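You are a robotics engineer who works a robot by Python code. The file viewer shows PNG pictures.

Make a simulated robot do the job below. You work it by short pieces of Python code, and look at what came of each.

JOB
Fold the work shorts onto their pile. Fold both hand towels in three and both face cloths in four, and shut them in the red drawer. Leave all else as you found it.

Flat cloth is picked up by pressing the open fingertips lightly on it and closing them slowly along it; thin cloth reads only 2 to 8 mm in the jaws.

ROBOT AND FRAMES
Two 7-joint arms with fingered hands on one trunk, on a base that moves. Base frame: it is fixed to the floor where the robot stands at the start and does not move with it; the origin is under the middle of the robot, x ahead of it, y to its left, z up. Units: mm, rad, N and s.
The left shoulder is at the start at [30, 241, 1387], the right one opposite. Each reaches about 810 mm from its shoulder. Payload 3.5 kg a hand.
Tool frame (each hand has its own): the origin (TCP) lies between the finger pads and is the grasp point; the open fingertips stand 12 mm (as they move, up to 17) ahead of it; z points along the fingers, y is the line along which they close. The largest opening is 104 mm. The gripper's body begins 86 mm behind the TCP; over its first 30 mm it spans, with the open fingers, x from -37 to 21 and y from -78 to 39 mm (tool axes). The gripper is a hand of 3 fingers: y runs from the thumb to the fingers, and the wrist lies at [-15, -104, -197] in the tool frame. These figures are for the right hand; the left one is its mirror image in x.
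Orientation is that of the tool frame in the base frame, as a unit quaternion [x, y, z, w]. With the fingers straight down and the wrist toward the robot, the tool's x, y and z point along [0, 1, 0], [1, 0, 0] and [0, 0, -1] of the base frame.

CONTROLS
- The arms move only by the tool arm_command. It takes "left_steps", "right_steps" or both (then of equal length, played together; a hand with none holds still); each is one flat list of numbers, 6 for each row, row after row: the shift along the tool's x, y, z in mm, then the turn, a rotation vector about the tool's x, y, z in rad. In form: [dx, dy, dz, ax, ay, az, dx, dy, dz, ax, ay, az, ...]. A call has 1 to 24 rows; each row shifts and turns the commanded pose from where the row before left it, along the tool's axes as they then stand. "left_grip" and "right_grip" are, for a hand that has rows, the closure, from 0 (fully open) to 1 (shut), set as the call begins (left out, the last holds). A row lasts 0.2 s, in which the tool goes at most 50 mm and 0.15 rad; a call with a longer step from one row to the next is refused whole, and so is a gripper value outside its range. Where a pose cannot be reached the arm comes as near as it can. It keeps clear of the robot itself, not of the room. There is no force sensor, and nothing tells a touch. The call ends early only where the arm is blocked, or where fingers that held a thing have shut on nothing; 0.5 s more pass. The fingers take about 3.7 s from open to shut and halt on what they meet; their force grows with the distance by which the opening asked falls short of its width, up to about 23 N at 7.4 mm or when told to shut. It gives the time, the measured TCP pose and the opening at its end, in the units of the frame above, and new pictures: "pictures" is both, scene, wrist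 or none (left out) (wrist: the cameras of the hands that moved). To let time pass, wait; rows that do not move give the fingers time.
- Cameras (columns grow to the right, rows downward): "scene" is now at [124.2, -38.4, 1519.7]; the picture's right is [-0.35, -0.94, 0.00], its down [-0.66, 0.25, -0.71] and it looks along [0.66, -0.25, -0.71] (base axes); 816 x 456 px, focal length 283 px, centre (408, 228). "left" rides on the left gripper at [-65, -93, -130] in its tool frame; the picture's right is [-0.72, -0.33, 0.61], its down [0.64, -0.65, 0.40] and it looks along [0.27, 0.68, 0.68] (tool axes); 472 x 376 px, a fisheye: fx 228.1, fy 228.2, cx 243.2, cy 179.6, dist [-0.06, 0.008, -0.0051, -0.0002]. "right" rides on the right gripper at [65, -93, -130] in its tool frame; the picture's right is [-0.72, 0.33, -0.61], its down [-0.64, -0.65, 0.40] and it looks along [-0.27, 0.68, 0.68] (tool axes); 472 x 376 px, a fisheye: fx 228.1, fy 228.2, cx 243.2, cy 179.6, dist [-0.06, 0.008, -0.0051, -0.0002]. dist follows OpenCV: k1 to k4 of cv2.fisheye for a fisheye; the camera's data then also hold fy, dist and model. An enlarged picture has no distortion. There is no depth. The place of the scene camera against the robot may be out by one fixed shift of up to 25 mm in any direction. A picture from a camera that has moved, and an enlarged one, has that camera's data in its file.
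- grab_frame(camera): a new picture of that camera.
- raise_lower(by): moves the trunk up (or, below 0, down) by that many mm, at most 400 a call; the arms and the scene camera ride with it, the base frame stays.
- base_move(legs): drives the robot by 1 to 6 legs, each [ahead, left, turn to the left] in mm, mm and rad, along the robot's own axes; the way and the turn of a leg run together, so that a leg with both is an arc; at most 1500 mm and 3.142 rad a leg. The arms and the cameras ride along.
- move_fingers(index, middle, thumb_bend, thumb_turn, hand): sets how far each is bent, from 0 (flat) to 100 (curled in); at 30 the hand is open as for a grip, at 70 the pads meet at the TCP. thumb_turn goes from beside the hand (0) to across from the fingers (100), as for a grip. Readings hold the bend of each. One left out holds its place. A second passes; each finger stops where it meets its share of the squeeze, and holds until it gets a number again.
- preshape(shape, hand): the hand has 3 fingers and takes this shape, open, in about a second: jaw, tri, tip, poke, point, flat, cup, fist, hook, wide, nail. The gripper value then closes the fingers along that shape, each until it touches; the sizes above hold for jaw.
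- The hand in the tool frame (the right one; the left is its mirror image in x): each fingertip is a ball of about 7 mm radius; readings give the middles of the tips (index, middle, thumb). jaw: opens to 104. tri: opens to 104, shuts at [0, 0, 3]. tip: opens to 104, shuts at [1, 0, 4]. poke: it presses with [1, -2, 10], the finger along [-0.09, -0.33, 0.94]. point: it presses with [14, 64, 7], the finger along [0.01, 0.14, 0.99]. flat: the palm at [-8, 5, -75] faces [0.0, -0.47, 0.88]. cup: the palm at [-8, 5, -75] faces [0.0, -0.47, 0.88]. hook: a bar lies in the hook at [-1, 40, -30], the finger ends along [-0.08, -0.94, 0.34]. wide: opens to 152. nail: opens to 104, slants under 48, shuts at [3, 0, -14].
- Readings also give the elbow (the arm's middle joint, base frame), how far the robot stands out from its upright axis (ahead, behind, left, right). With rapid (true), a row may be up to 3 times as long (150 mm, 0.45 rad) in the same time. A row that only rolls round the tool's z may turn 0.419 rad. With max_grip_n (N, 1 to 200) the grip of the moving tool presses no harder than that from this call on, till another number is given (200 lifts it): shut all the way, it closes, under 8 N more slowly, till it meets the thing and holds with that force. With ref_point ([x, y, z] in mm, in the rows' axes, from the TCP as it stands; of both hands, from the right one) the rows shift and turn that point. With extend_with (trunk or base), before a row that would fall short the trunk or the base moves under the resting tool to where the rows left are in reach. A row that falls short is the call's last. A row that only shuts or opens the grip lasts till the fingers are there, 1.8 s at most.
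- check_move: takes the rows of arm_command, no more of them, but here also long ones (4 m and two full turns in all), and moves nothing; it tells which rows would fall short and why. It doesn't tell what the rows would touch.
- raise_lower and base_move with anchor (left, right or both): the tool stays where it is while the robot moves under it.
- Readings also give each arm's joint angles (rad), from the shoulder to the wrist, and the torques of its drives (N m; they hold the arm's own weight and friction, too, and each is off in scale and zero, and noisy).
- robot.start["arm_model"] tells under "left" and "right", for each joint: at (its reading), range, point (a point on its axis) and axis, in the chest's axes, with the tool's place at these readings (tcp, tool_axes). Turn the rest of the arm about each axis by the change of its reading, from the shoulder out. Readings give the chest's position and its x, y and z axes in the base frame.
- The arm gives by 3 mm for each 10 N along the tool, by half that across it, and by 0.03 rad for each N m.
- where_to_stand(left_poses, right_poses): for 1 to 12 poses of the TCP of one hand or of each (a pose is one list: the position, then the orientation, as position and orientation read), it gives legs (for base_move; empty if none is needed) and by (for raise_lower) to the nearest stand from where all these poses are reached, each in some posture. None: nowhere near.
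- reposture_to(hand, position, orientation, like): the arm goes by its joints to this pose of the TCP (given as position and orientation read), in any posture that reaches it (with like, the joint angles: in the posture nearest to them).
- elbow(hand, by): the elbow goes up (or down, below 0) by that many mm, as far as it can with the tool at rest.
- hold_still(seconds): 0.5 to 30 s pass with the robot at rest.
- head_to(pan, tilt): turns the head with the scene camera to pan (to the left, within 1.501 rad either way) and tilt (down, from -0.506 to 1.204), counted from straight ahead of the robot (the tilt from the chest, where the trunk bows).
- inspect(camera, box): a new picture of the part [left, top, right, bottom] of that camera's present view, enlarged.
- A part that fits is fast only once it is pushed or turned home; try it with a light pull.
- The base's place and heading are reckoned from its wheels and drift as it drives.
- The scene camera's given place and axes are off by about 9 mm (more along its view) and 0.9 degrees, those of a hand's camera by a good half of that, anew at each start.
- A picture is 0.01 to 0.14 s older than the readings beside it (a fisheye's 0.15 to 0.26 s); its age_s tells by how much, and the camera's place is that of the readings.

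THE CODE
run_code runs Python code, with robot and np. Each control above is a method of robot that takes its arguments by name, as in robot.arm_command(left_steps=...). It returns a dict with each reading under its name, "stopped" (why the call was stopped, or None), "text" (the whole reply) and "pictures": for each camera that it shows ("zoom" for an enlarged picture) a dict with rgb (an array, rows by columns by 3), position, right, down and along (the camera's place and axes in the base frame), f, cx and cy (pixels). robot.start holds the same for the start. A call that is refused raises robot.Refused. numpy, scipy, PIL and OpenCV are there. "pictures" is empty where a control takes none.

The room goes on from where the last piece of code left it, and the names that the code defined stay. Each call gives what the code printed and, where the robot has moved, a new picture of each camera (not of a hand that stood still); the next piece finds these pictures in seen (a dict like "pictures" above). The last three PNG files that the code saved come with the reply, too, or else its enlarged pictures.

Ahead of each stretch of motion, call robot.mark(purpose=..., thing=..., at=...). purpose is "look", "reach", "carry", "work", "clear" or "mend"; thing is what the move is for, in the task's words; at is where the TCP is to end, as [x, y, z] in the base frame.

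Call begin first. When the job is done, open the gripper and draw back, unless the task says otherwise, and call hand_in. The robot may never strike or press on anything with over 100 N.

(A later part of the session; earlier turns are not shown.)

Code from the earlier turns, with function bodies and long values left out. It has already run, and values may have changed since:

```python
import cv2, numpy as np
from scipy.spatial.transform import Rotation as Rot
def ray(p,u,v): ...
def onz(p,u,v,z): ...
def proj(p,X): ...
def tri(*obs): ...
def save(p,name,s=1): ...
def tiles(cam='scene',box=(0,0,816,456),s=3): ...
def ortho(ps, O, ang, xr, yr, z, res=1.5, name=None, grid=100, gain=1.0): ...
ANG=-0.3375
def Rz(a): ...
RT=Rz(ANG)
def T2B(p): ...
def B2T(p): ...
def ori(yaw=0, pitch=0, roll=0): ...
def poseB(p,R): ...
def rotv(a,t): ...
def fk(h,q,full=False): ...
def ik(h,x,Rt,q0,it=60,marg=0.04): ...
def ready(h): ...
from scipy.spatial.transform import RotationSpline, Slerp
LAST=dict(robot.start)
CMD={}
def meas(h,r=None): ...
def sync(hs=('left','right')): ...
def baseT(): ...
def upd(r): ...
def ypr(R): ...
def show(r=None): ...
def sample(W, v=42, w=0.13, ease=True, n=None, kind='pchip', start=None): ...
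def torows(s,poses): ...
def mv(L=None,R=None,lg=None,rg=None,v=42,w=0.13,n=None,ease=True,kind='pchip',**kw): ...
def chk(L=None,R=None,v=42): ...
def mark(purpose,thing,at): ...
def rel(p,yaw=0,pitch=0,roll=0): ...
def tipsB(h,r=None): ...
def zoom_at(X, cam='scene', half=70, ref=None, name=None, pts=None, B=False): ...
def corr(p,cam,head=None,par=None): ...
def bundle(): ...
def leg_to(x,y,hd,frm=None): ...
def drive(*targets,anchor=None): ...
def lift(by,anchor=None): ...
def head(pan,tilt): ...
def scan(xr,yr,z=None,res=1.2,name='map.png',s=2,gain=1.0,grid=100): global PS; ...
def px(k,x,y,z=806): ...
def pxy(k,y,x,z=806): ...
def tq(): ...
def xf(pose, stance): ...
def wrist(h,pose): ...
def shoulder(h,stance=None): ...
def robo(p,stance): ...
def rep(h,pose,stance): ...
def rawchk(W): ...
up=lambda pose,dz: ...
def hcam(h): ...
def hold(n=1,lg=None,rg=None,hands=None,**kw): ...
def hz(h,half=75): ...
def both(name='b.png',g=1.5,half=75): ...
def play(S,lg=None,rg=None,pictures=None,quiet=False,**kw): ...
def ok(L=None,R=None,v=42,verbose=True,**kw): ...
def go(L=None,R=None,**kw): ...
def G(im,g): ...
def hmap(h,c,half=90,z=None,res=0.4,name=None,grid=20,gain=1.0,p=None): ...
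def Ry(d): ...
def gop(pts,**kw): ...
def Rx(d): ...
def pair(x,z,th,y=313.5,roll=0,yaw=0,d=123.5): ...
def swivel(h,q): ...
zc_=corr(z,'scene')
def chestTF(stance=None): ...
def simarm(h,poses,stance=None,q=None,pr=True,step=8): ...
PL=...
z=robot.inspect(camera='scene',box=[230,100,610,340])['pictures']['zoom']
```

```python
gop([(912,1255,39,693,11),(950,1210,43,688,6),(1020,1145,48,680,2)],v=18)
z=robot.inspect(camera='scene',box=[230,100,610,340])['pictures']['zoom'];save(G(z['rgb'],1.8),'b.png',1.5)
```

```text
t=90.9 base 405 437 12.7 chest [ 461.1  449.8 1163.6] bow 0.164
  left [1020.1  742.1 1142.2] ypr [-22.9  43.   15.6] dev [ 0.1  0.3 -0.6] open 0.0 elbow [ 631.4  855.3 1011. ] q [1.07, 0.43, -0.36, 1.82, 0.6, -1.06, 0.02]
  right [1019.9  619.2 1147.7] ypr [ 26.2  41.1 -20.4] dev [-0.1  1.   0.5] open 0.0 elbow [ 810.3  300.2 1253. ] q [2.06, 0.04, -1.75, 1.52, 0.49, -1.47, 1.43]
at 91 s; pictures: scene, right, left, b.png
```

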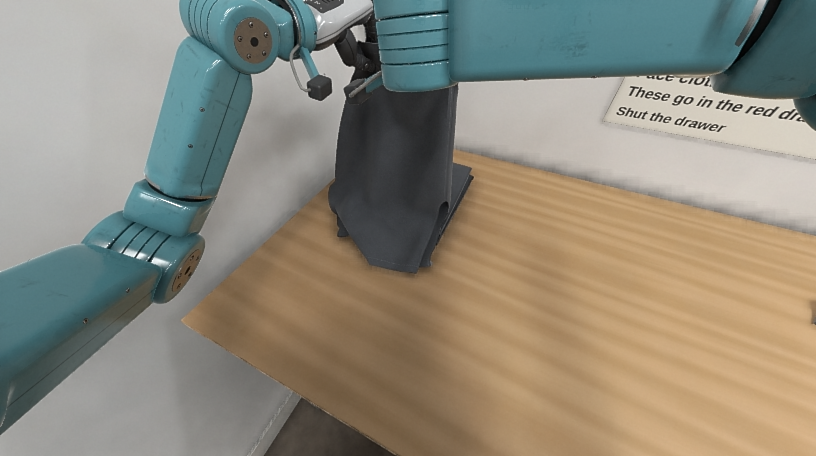

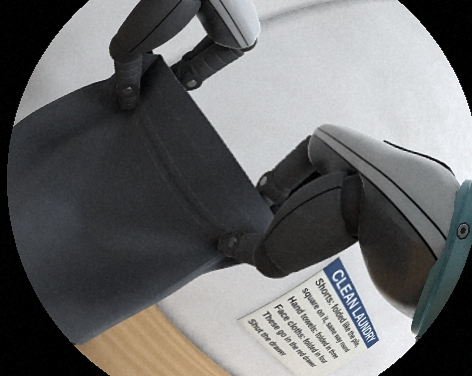

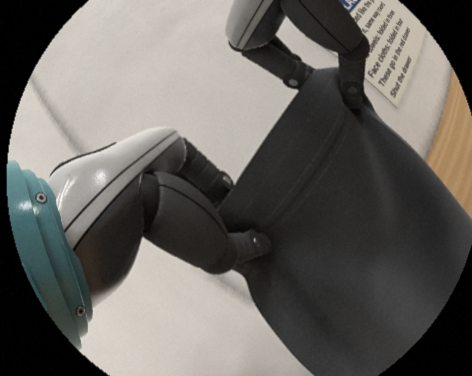

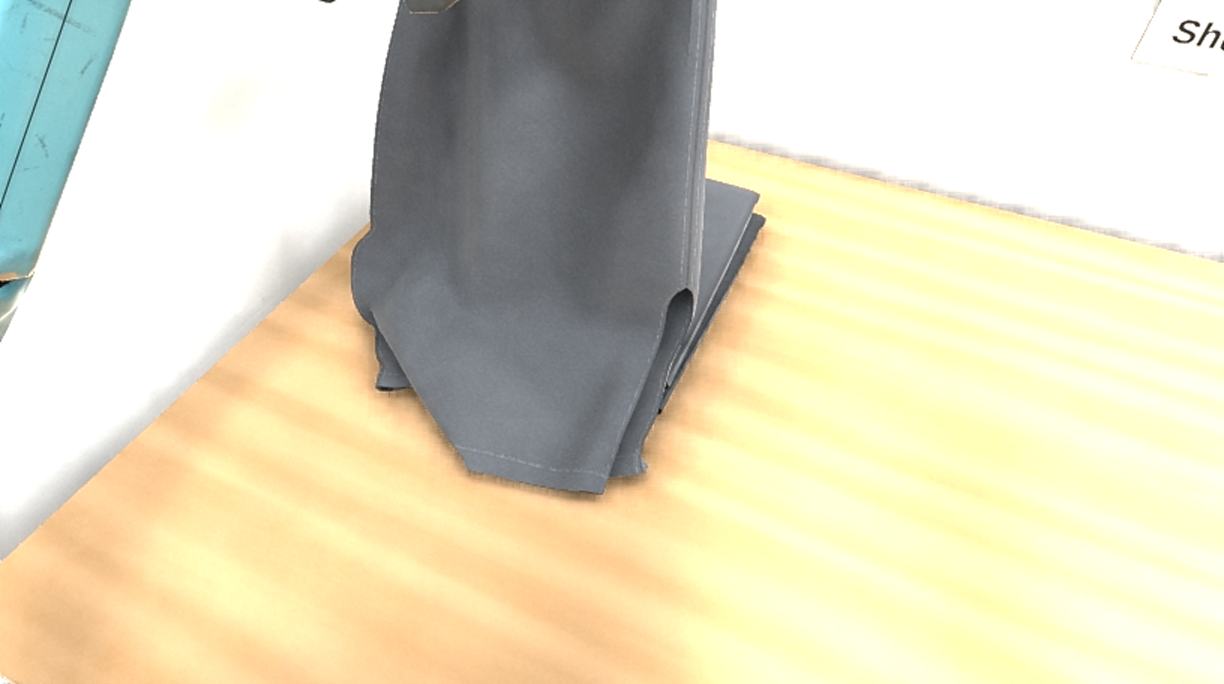

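```python
def look(box=[230,100,610,340],g=1.8,name='b.png'):
    z=robot.inspect(camera='scene',box=box)['pictures']['zoom'];save(G(z['rgb'],g),name,1.5);return corr(z,'scene')
gop([(1065,1150,50,678,1),(1105,1150,52,676,0)],v=14)
zz=look([280,120,520,300])
```

```text
t=93.3 base 405 437 12.7 chest [ 461.4  449.9 1162.6] bow 0.165
  left [1104.5  737.9 1149.5] ypr [-26.1  45.7  20.3] dev [-0.5  0.1 -0.5] open 0.0 elbow [ 672.1  824.  1041. ] q [1.23, 0.3, -0.44, 1.42, 0.59, -0.82, -0.14]
  right [1104.5  614.7 1150.8] ypr [ 26.   45.8 -20.1] dev [-0.5  0.4  0.8] open 0.0 elbow [ 814.3  303.8 1234. ] q [2.01, 0.03, -1.81, 1.24, 0.39, -1.2, 1.43]
at 93 s; pictures: scene, right, left, b.png
```

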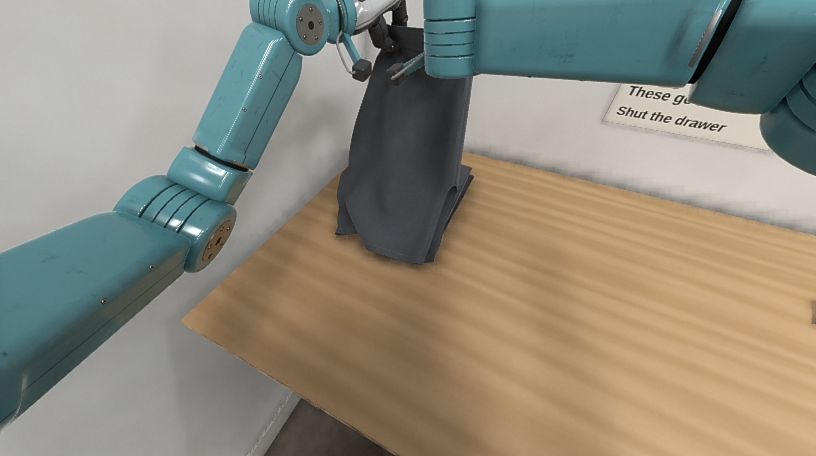

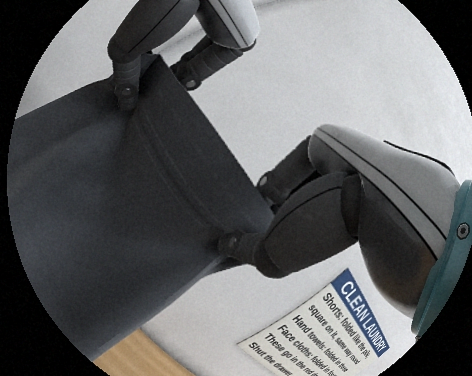

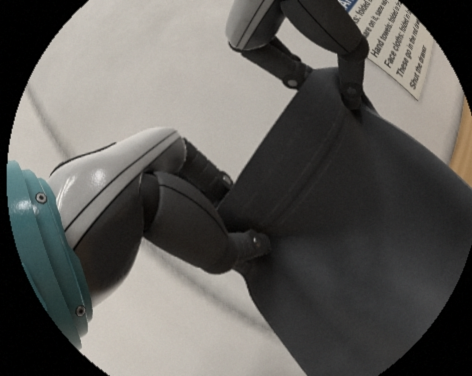

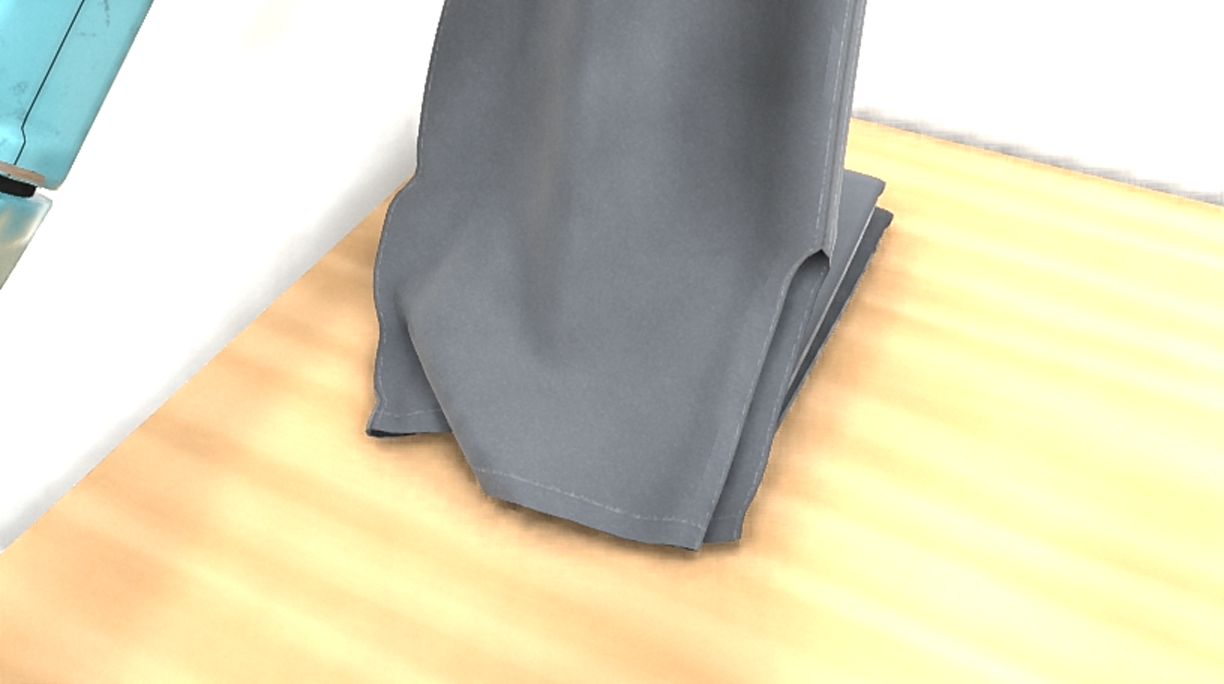

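```python
gop([(1150,1152,54,675,0),(1195,1150,56,674,0)],v=14)
zz=look([290,120,510,285])
ortho([zz],(0,0),ANG,(850,1300),(500,980),830,res=0.6,name='map.png',gain=1.8,grid=50);
```

```text
t=95.5 base 405 437 12.7 chest [ 461.2  449.9 1163. ] bow 0.165
  left [1194.5  736.  1150.6] ypr [-28.1  49.2  23.1] dev [-0.5  0.3  0.6] open 0.0 elbow [ 713.   776.9 1109. ] q [1.48, 0.12, -0.53, 0.76, 0.87, -0.44, -0.52]
  right [1194.1  612.7 1150.6] ypr [ 28.5  49.  -23.4] dev [-0.9  0.4  0.6] open 0.0 elbow [ 806.1  348.6 1185. ] q [1.83, -0.13, -1.64, 0.66, 0.18, -0.83, 1.25]
at 95 s; pictures: scene, right, left, b.png, map.png
```

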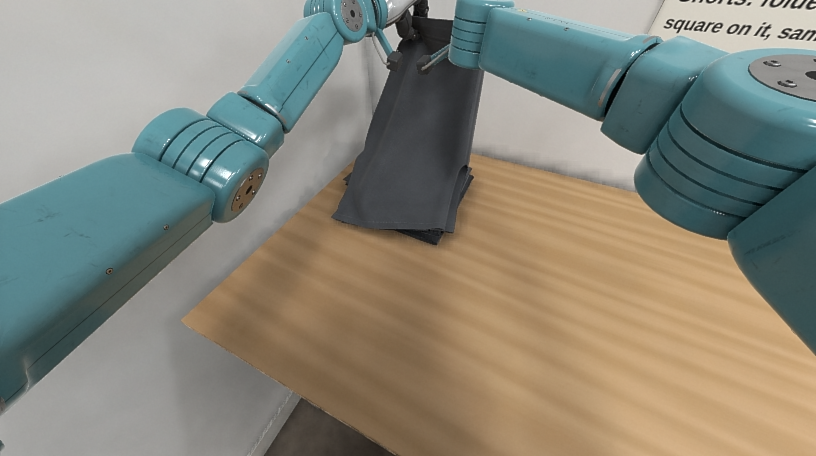

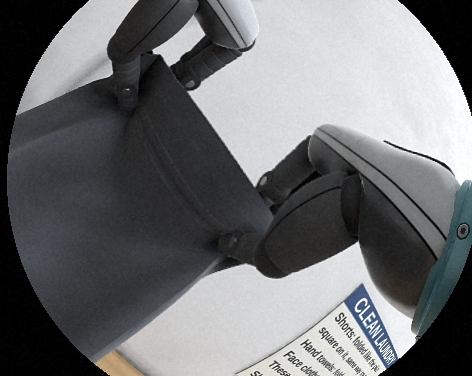

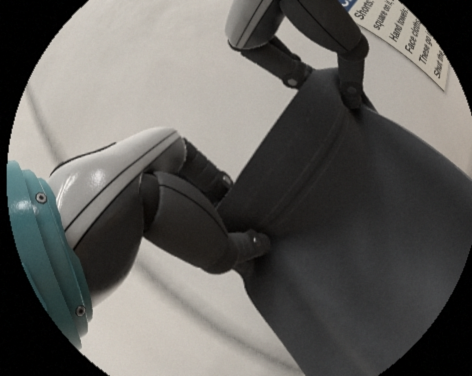

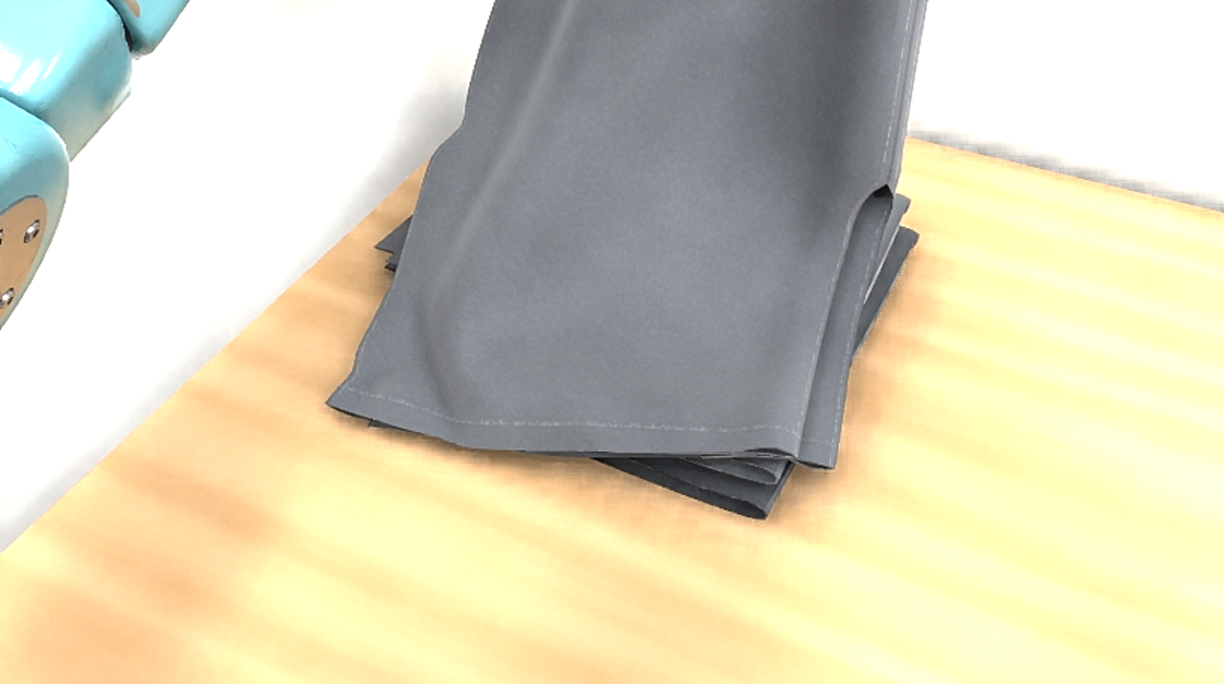

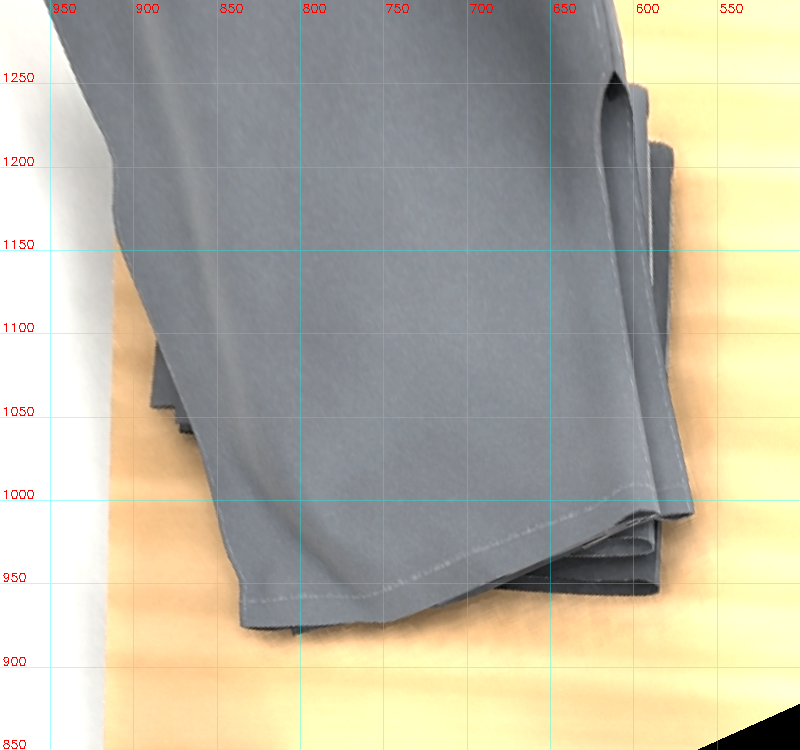

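```python
drive((408,510,12.7))
c=(CMD['left'][0]+CMD['right'][0])/2;print(c)
gop([(1198,1185,58,c[1],-1)],v=10)
zz=look([300,120,540,300])
ortho([zz],(0,0),ANG,(850,1300),(500,980),832,res=0.6,name='map.png',gain=1.8,grid=50);
```

```text
t=97.8 base 405 511 12.7 chest [ 464.8  524.2 1163. ] bow 0.165
  left [1198.1  811.  1149.8] ypr [-28.1  49.2  23. ] dev [0. 0. 0.] open 0.0 elbow [ 715.6  851.  1109. ] q [1.48, 0.13, -0.53, 0.76, 0.87, -0.43, -0.52]
  right [1197.7  687.6 1149.9] ypr [ 28.6  49.1 -23.4] dev [0. 0. 0.] open 0.0 elbow [ 809.3  423.9 1184. ] q [1.83, -0.13, -1.64, 0.66, 0.17, -0.83, 1.26]
[1197.9  749.3 1149.8]
t=99.1 base 405 512 12.7 chest [ 464.8  524.1 1163. ] bow 0.165
  left [1198.5  810.6 1185.7] ypr [-30.3  50.5  26. ] dev [ 0.5 -0.4 -0.4] open 0.0 elbow [ 719.1  850.1 1126. ] q [1.54, 0.12, -0.52, 0.74, 0.87, -0.44, -0.53]
  right [1198.1  687.9 1183.8] ypr [ 28.5  51.3 -23.4] dev [ 0.1  0.4 -0.1] open 0.0 elbow [ 807.7  425.5 1197. ] q [1.87, -0.13, -1.61, 0.64, 0.17, -0.82, 1.24]
at 99 s; pictures: scene, right, left, b.png, map.png
```

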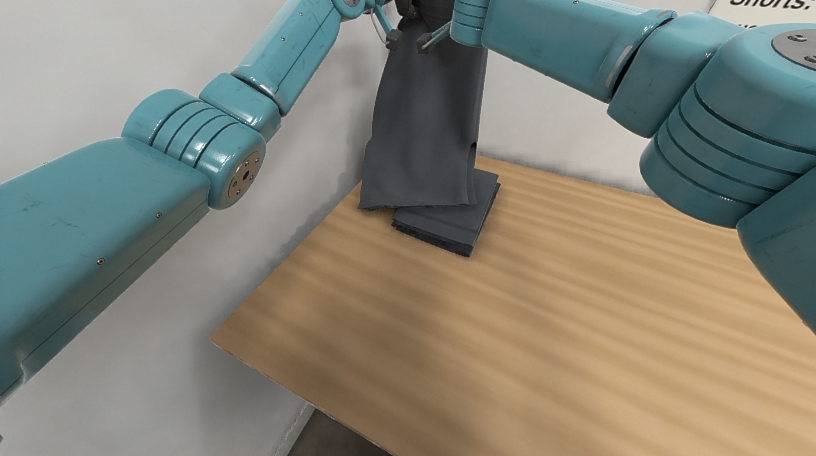

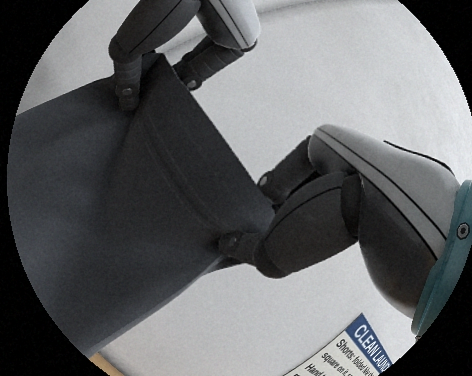

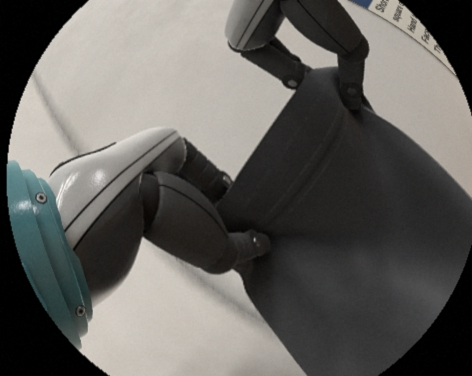

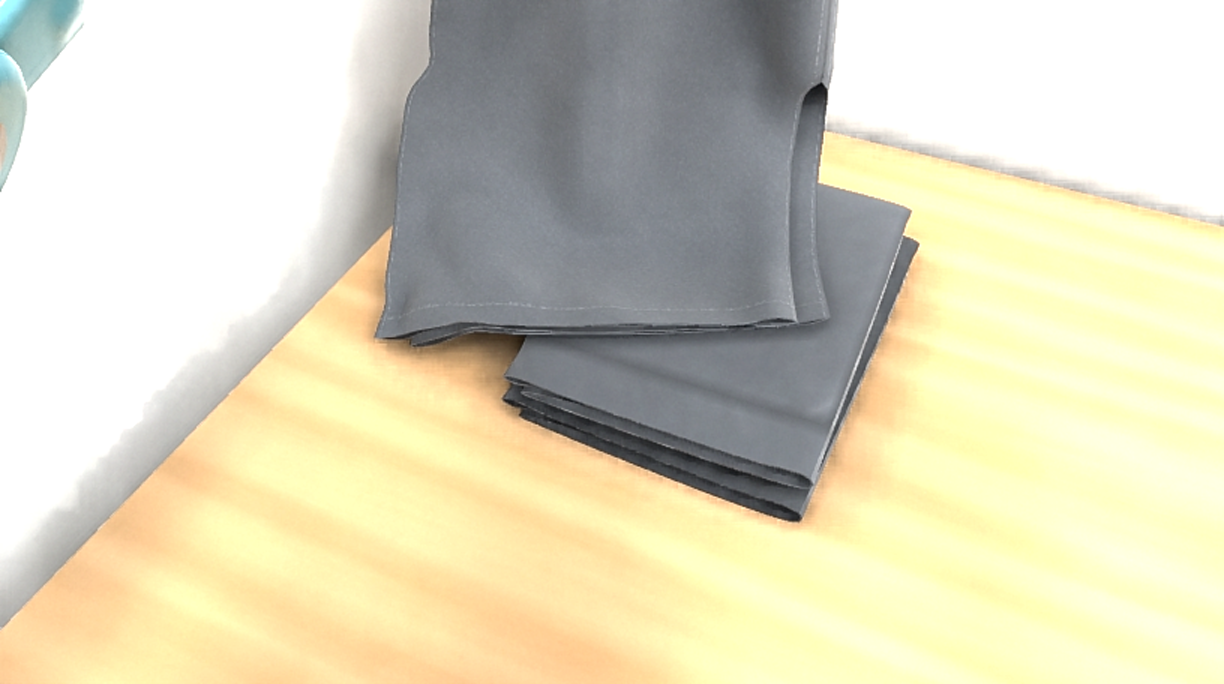

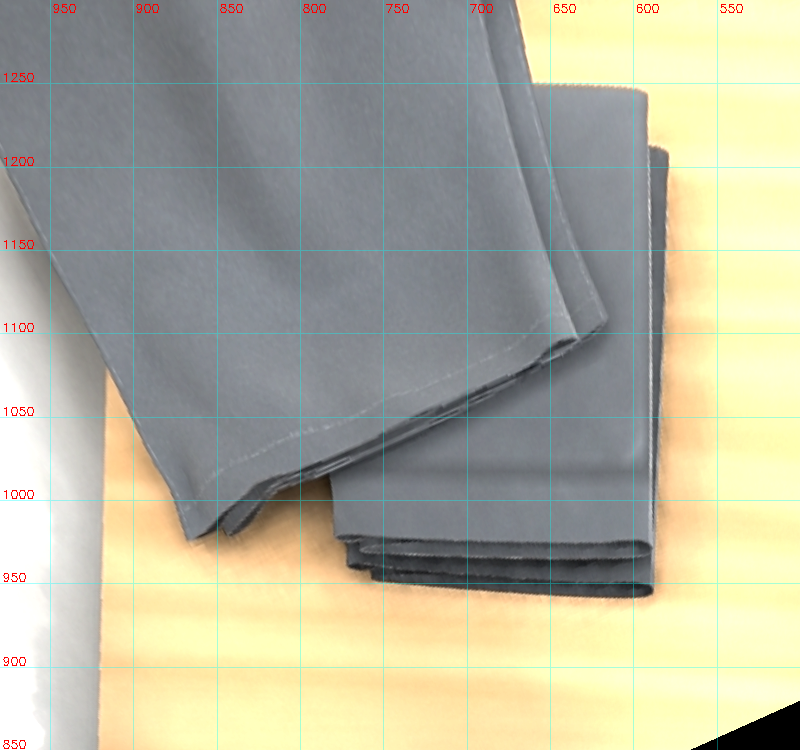

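```python
gop([(1203,1180,58,712,-5,-8),(1205,1172,58,676,-9,-14)],v=10)
zz=look([300,120,540,300])
ortho([zz],(0,0),ANG,(850,1300),(500,980),832,res=0.6,name='map.png',gain=1.8,grid=50);
```

```text
4 rows: left hand would fall short: row 3, 4 (row 3: the arm is stretched; short by 17.0 mm and 0.052 rad; the last pose is in reach with the trunk moved by -100.0 mm; with extend_with the robot looks for a place from which the rows are in reach)

Traceback (most recent call last):
  File "code53", line 2, in <module>
    gop([(1203,1180,58,712,-5,-8),(1205,1172,58,676,-9,-14)],v=10)
    ~~~^^^^^^^^^^^^^^^^^^^^^^^^^^^^^^^^^^^^^^^^^^^^^^^^^^^^^^^^^^^
  File "code40", line 6, in gop
    P=[pair(*p) for p in pts]; return go([p[0] for p in P],[p[1] for p in P],**kw)
                                      ~~^^^^^^^^^^^^^^^^^^^^^^^^^^^^^^^^^^^^^^^^^^
  File "code36", line 28, in go
    if not ok(L,R): raise RuntimeError('not in reach')
                    ^^^^^^^^^^^^^^^^^^^^^^^^^^^^^^^^^^
RuntimeError: not in reach
at 100 s; pictures: scene
```

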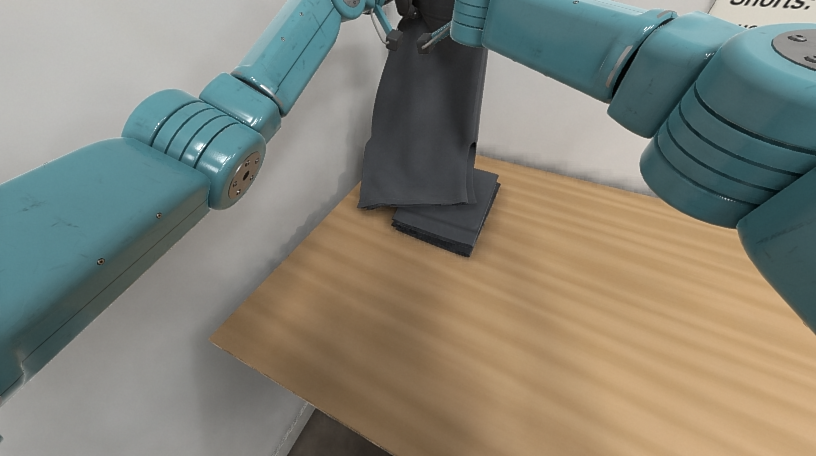

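```python
drive((408,487,9.2))
c=(CMD['left'][0]+CMD['right'][0])/2;print(c)
zz=look([300,120,540,300],name='a.png')
gop([(c[0]-10,1176,58,c[1],-10,-10)],v=10)
zz=look([300,120,540,300])
ortho([zz],(0,0),ANG,(850,1300),(500,980),832,res=0.6,name='map.png',gain=1.8,grid=50);
```

```text
t=101.0 base 410 485 9.0 chest [ 468.1  494.6 1163. ] bow 0.165
  left [1217.7  734.  1186.3] ypr [-34.   50.5  26.1] dev [0. 0. 0.] open 0.0 elbow [ 742.2  805.2 1125. ] q [1.54, 0.12, -0.52, 0.75, 0.87, -0.45, -0.52]
  right [1209.9  611.3 1184.6] ypr [ 24.9  51.4 -23.3] dev [0. 0. 0.] open 0.0 elbow [ 804.4  374.5 1197. ] q [1.87, -0.13, -1.61, 0.65, 0.17, -0.83, 1.24]
[1213.8  672.7 1185.4]
t=102.5 base 410 485 9.0 chest [ 468.1  495.4 1163. ] bow 0.165
  left [1214.6  732.7 1186.5] ypr [-48.6  45.6  36.9] dev [ 0.2  0.2 -0.2] open 0.0 elbow [ 742.2  808.4 1139. ] q [1.58, 0.13, -0.54, 0.67, 1.2, -0.51, -0.97]
  right [1192.9  613.7 1166. ] ypr [ 7.7 55.1 -9.9] dev [-0.4  0.9  0.7] open 0.0 elbow [ 804.   378.6 1182. ] q [1.82, -0.14, -1.6, 0.73, 0.05, -1.04, 1.46]
at 102 s; pictures: scene, right, left, a.png, b.png, map.png
```

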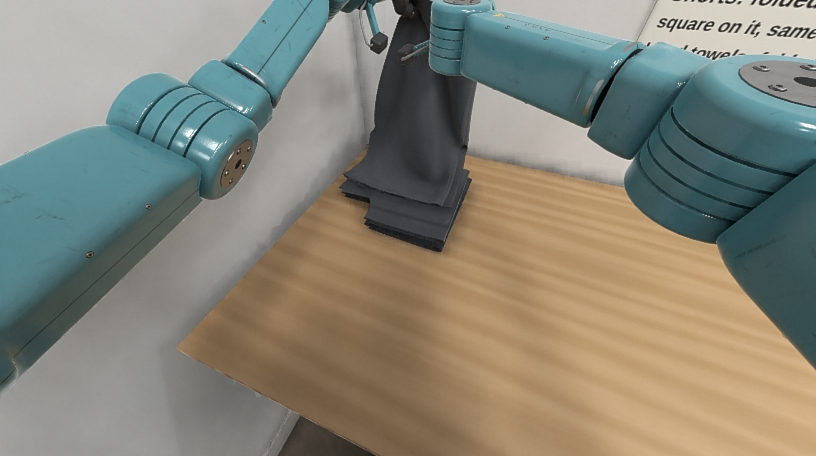

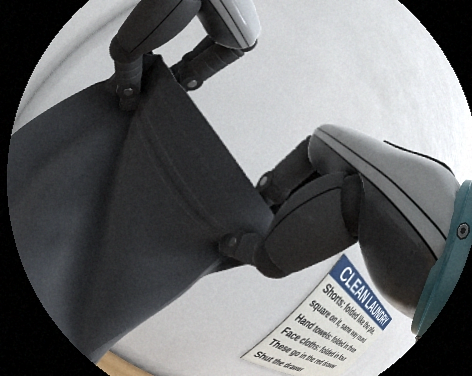

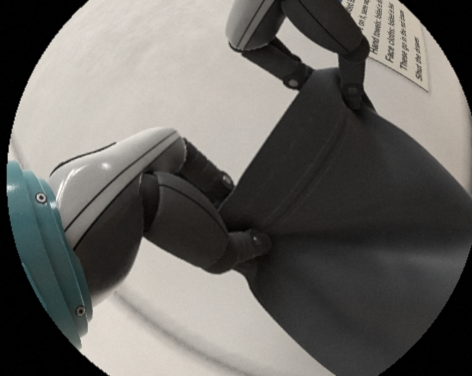

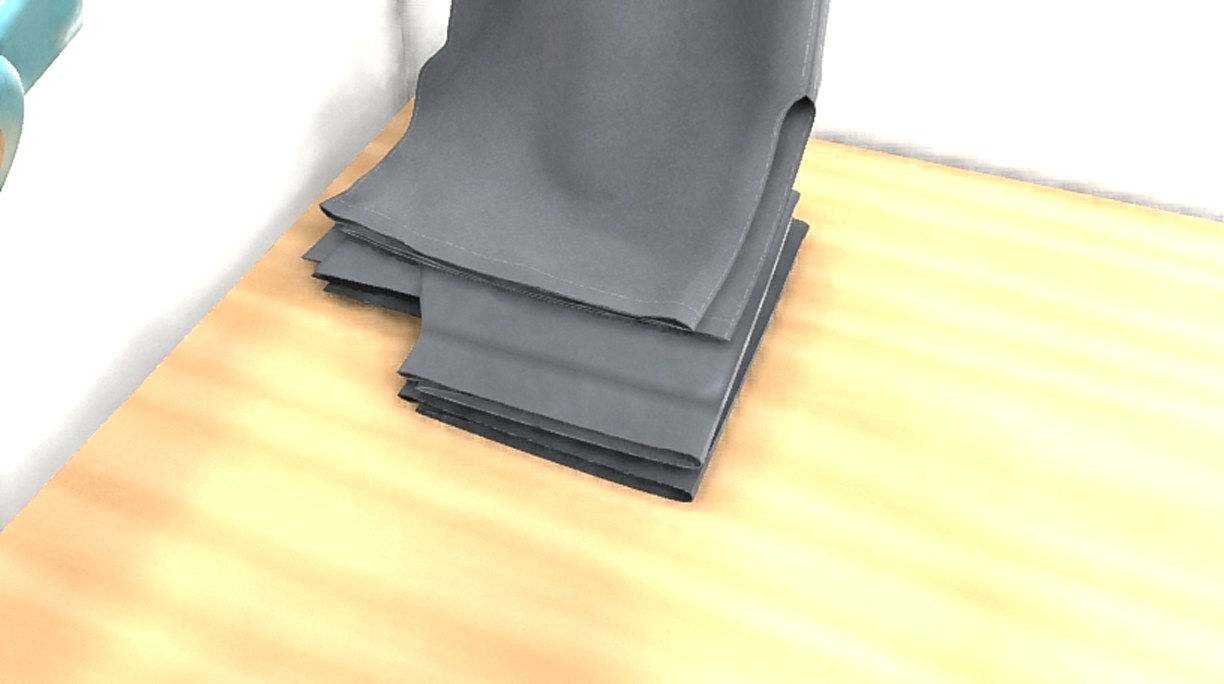

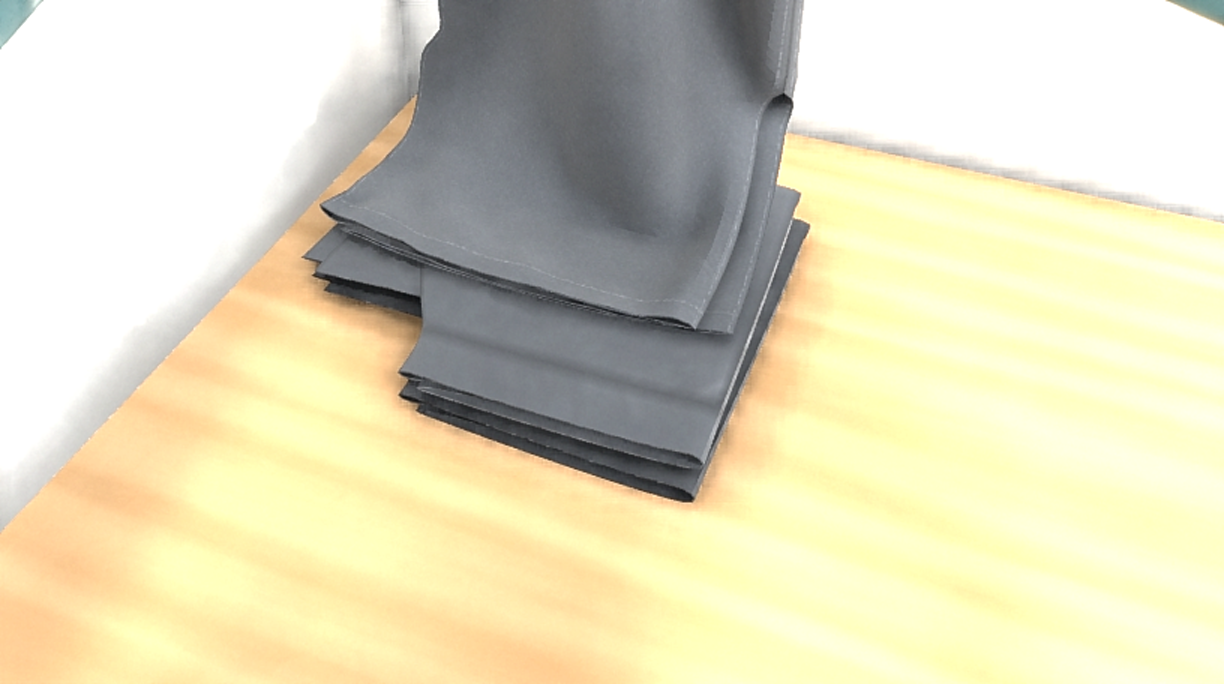

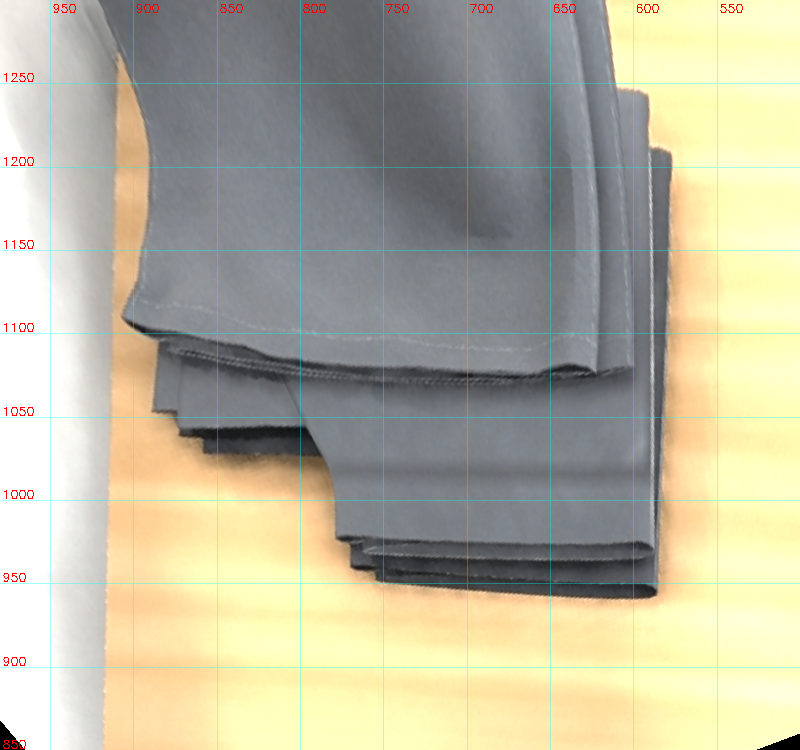

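```python
PF=[(1216,1110,58,674,-3,-3),(1216,1062,58,675,0,0),(1160,1000,56,675,0,0),(1090,930,54,675,0,0),(1045,888,52,675,0,0)]
simarm('left',[pair(*p)[0] for p in PF]+[pair(960,920,45,675)[0]]);
mark('work','work shorts',[1045,613,888])
gop(PF,v=18)
zz=look([300,120,540,300]);both('a.png',1.6,half=130)
ortho([zz],(0,0),ANG,(850,1300),(500,980),850,res=0.6,name='map.png',gain=1.8,grid=50);
```

```text
l [1219.  736. 1113.] err 0 elbow [ 734.  805. 1083.] wrist [1005.  788. 1151.] sw 31 [1.4, 0.12, -0.53, 0.78, 0.89, -0.34, -0.62]
l [1216.  737. 1062.] err 0 elbow [ 724.  796. 1048.] wrist [ 999.  780. 1097.] sw 26 [1.27, 0.09, -0.45, 0.81, 0.73, -0.27, -0.52]
l [1160.  737. 1000.] err 0 elbow [676. 800. 969.] wrist [ 945.  780. 1043.] sw 19 [0.96, 0.12, -0.32, 1.2, 0.5, -0.39, -0.42]
l [1090.  737.  930.] err 0 elbow [607. 803. 910.] wrist [876. 780. 981.] sw 17 [0.66, 0.16, -0.28, 1.49, 0.43, -0.42, -0.39]
l [1045.  737.  888.] err 0 elbow [561. 805. 886.] wrist [833. 780. 946.] sw 17 [0.49, 0.19, -0.26, 1.62, 0.41, -0.41, -0.38]
l [960. 737. 920.] err 0 elbow [511. 805. 871.] wrist [ 757.  780. 1003.] sw 15 [0.31, 0.21, -0.16, 2.06, 0.34, -0.8, -0.28]
t=107.4 base 410 485 9.0 chest [ 468.3  495.5 1162.1] bow 0.165
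  left [1044.7  737.8  888.2] ypr [-26.1  46.2  20.5] dev [-0.3  1.   0.2] open 0.0 elbow [560.1 804.9 885. ] q [0.49, 0.19, -0.26, 1.62, 0.41, -0.4, -0.38]
  right [1044.9  614.8  887.7] ypr [ 26.6  46.1 -20.6] dev [-0.1  1.5 -0.3] open 0.0 elbow [ 795.3  306.7 1027. ] q [1.3, 0.09, -1.73, 1.37, -0.37, -1.34, 1.57]
at 107 s; pictures: scene, right, left, b.png, a.png, map.png
```

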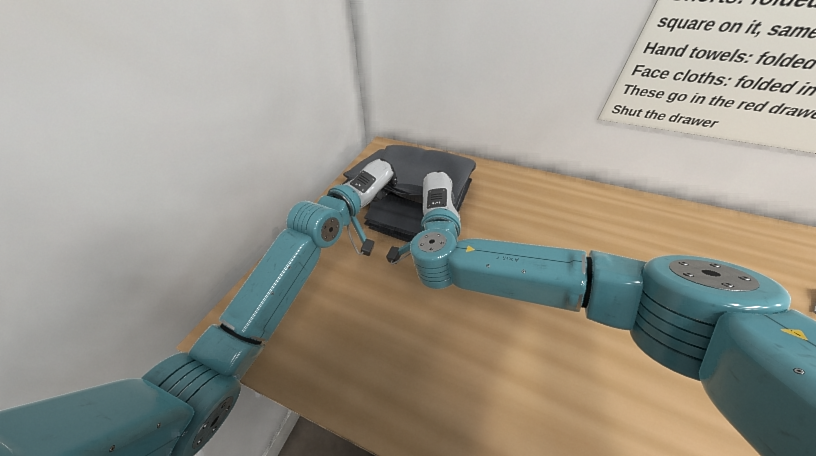

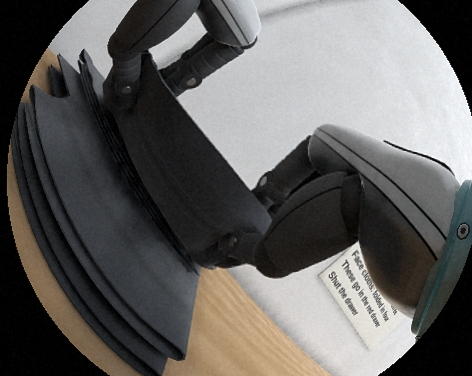

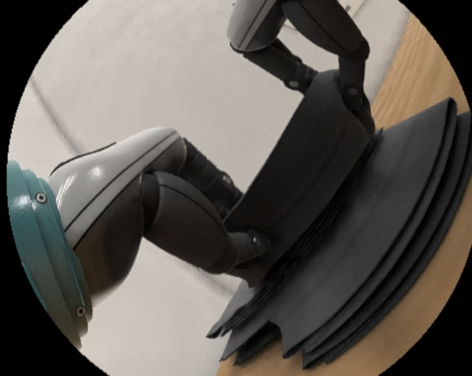

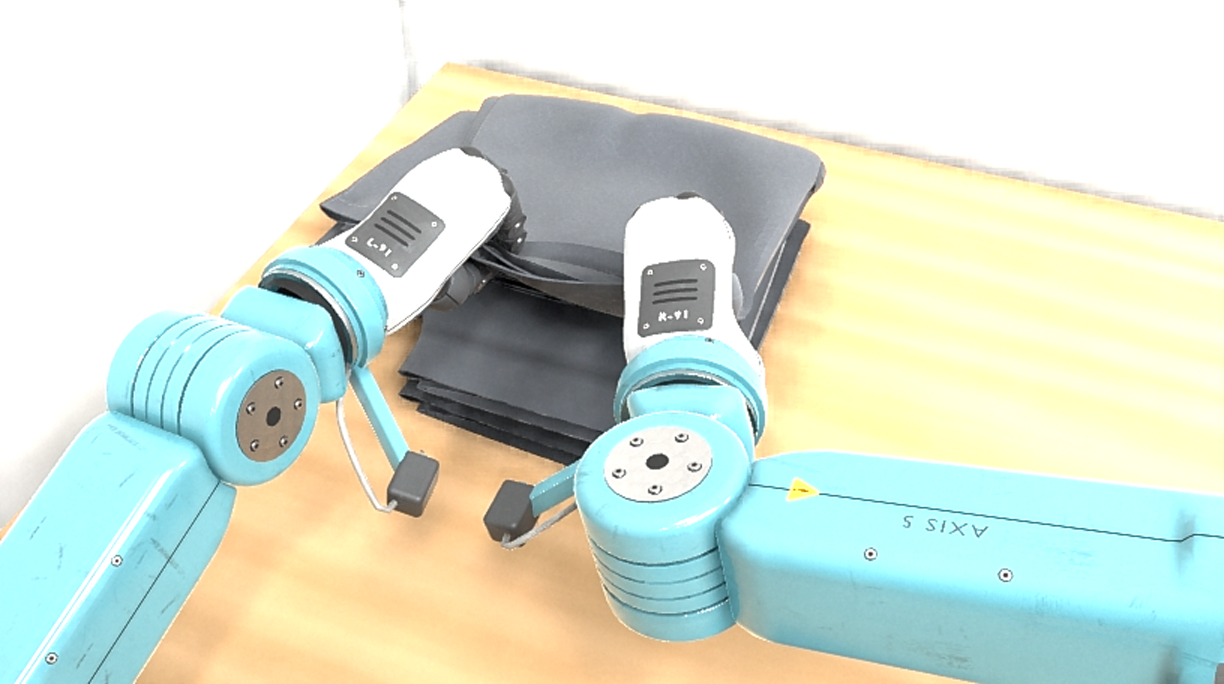

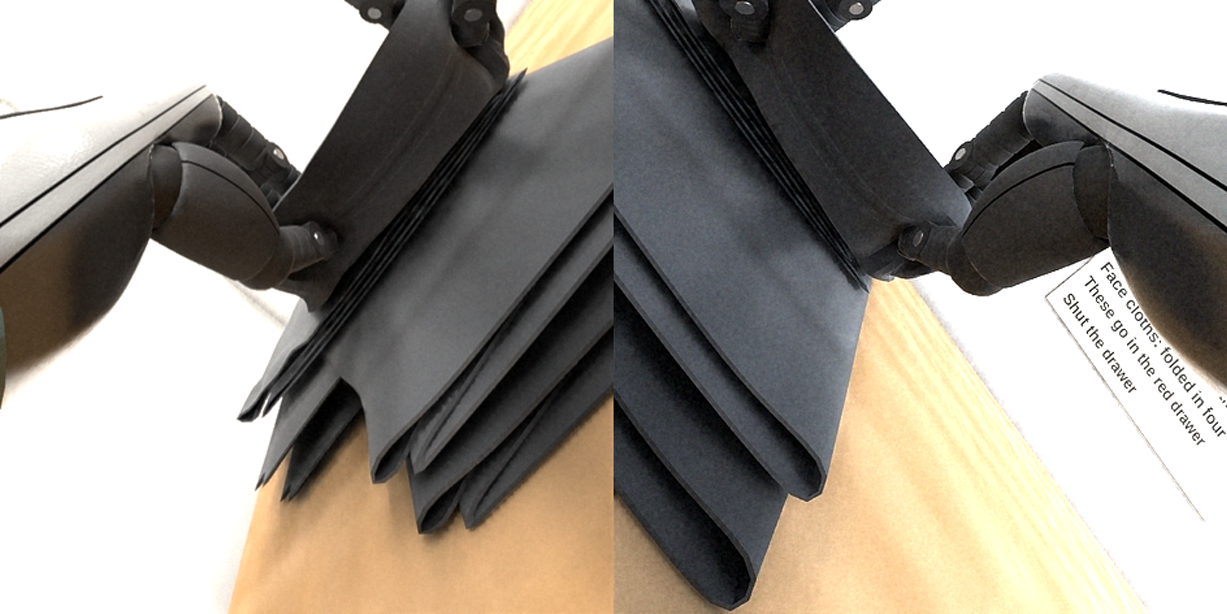

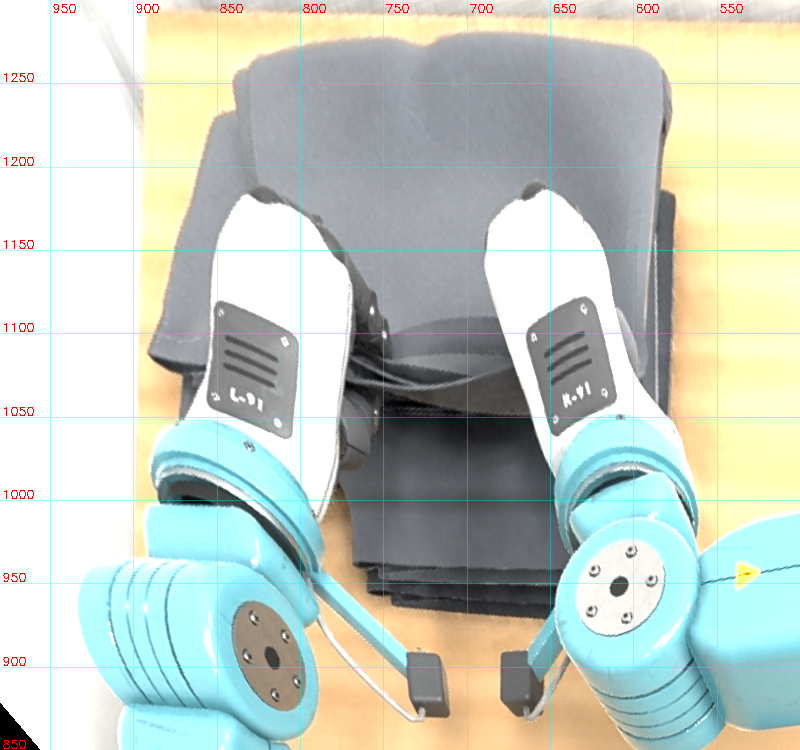

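```python
gop([(1031,874,52,676)],v=10,quiet=True)
mark('clear','work shorts',[900,560,960])
hold(5,lg=0.72,rg=0.72,quiet=True)
a,b=pair(985,876,52,676);a2,b2=pair(945,895,48,672)
go([a,a2,([880,700,975],ori(-15,20))],[b,b2,([880,430,975],ori(15,20))],v=26)
zz=look([300,120,540,300])
ortho([zz],(0,0),ANG,(850,1300),(500,980),850,res=0.6,name='map.png',gain=1.8,grid=50);
```

```text
10 rows: right hand would fall short: row 10 (row 10: joint 4 at its end (1 is at the shoulder); short by 9.0 mm and 0.017 rad; the last pose is in reach with the trunk moved by 50.0 mm; with extend_with the robot looks for a place from which the rows are in reach)

Traceback (most recent call last):
  File "code56", line 6, in <module>
    go([a,a2,([880,700,975],ori(-15,20))],[b,b2,([880,430,975],ori(15,20))],v=26)
    ~~^^^^^^^^^^^^^^^^^^^^^^^^^^^^^^^^^^^^^^^^^^^^^^^^^^^^^^^^^^^^^^^^^^^^^^^^^^^
  File "code36", line 28, in go
    if not ok(L,R): raise RuntimeError('not in reach')
                    ^^^^^^^^^^^^^^^^^^^^^^^^^^^^^^^^^^
RuntimeError: not in reach
at 110 s; pictures: scene, right, left
```

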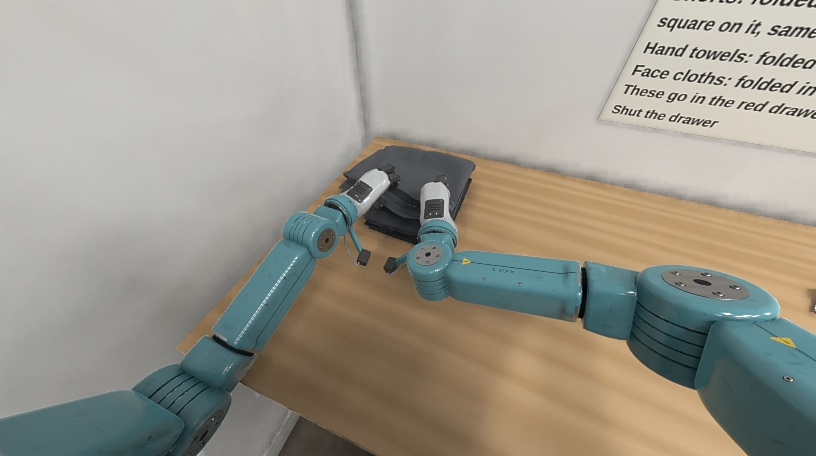

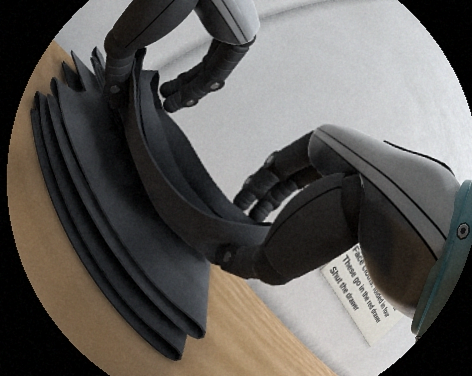

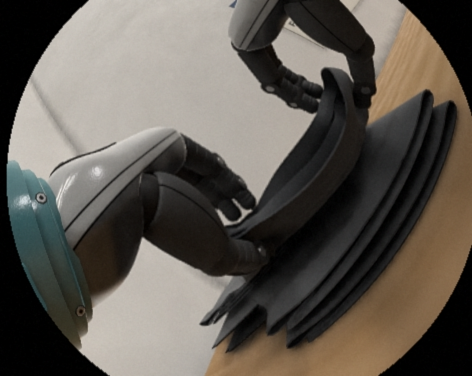

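```python
go([a,a2,([915,700,975],ori(-12,20))],[b,b2,([945,400,965],ori(15,15))],v=26)
zz=look([300,120,540,300])
ortho([zz],(0,0),ANG,(850,1300),(500,980),850,res=0.6,name='map.png',gain=1.8,grid=50);
```

```text
t=113.5 base 410 485 9.0 chest [ 467.9  495.5 1163. ] bow 0.165
  left [914.4 700.7 975.3] ypr [-12.   20.   -0.1] dev [-0.6  0.7  0.3] open 30.0 elbow [593.7 820.9 908. ] q [0.63, 0.23, -0.27, 2.22, 0.35, -1.57, 0.16]
  right [945.1 400.2 965.2] ypr [15.2 15.1 -0.2] dev [0.1 0.2 0.2] open 30.7 elbow [ 753.1   73.5 1089. ] q [1.34, 0.91, -1.25, 2.3, 0.54, -1.41, 1.23]
at 114 s; pictures: scene, right, left, b.png, map.png
```

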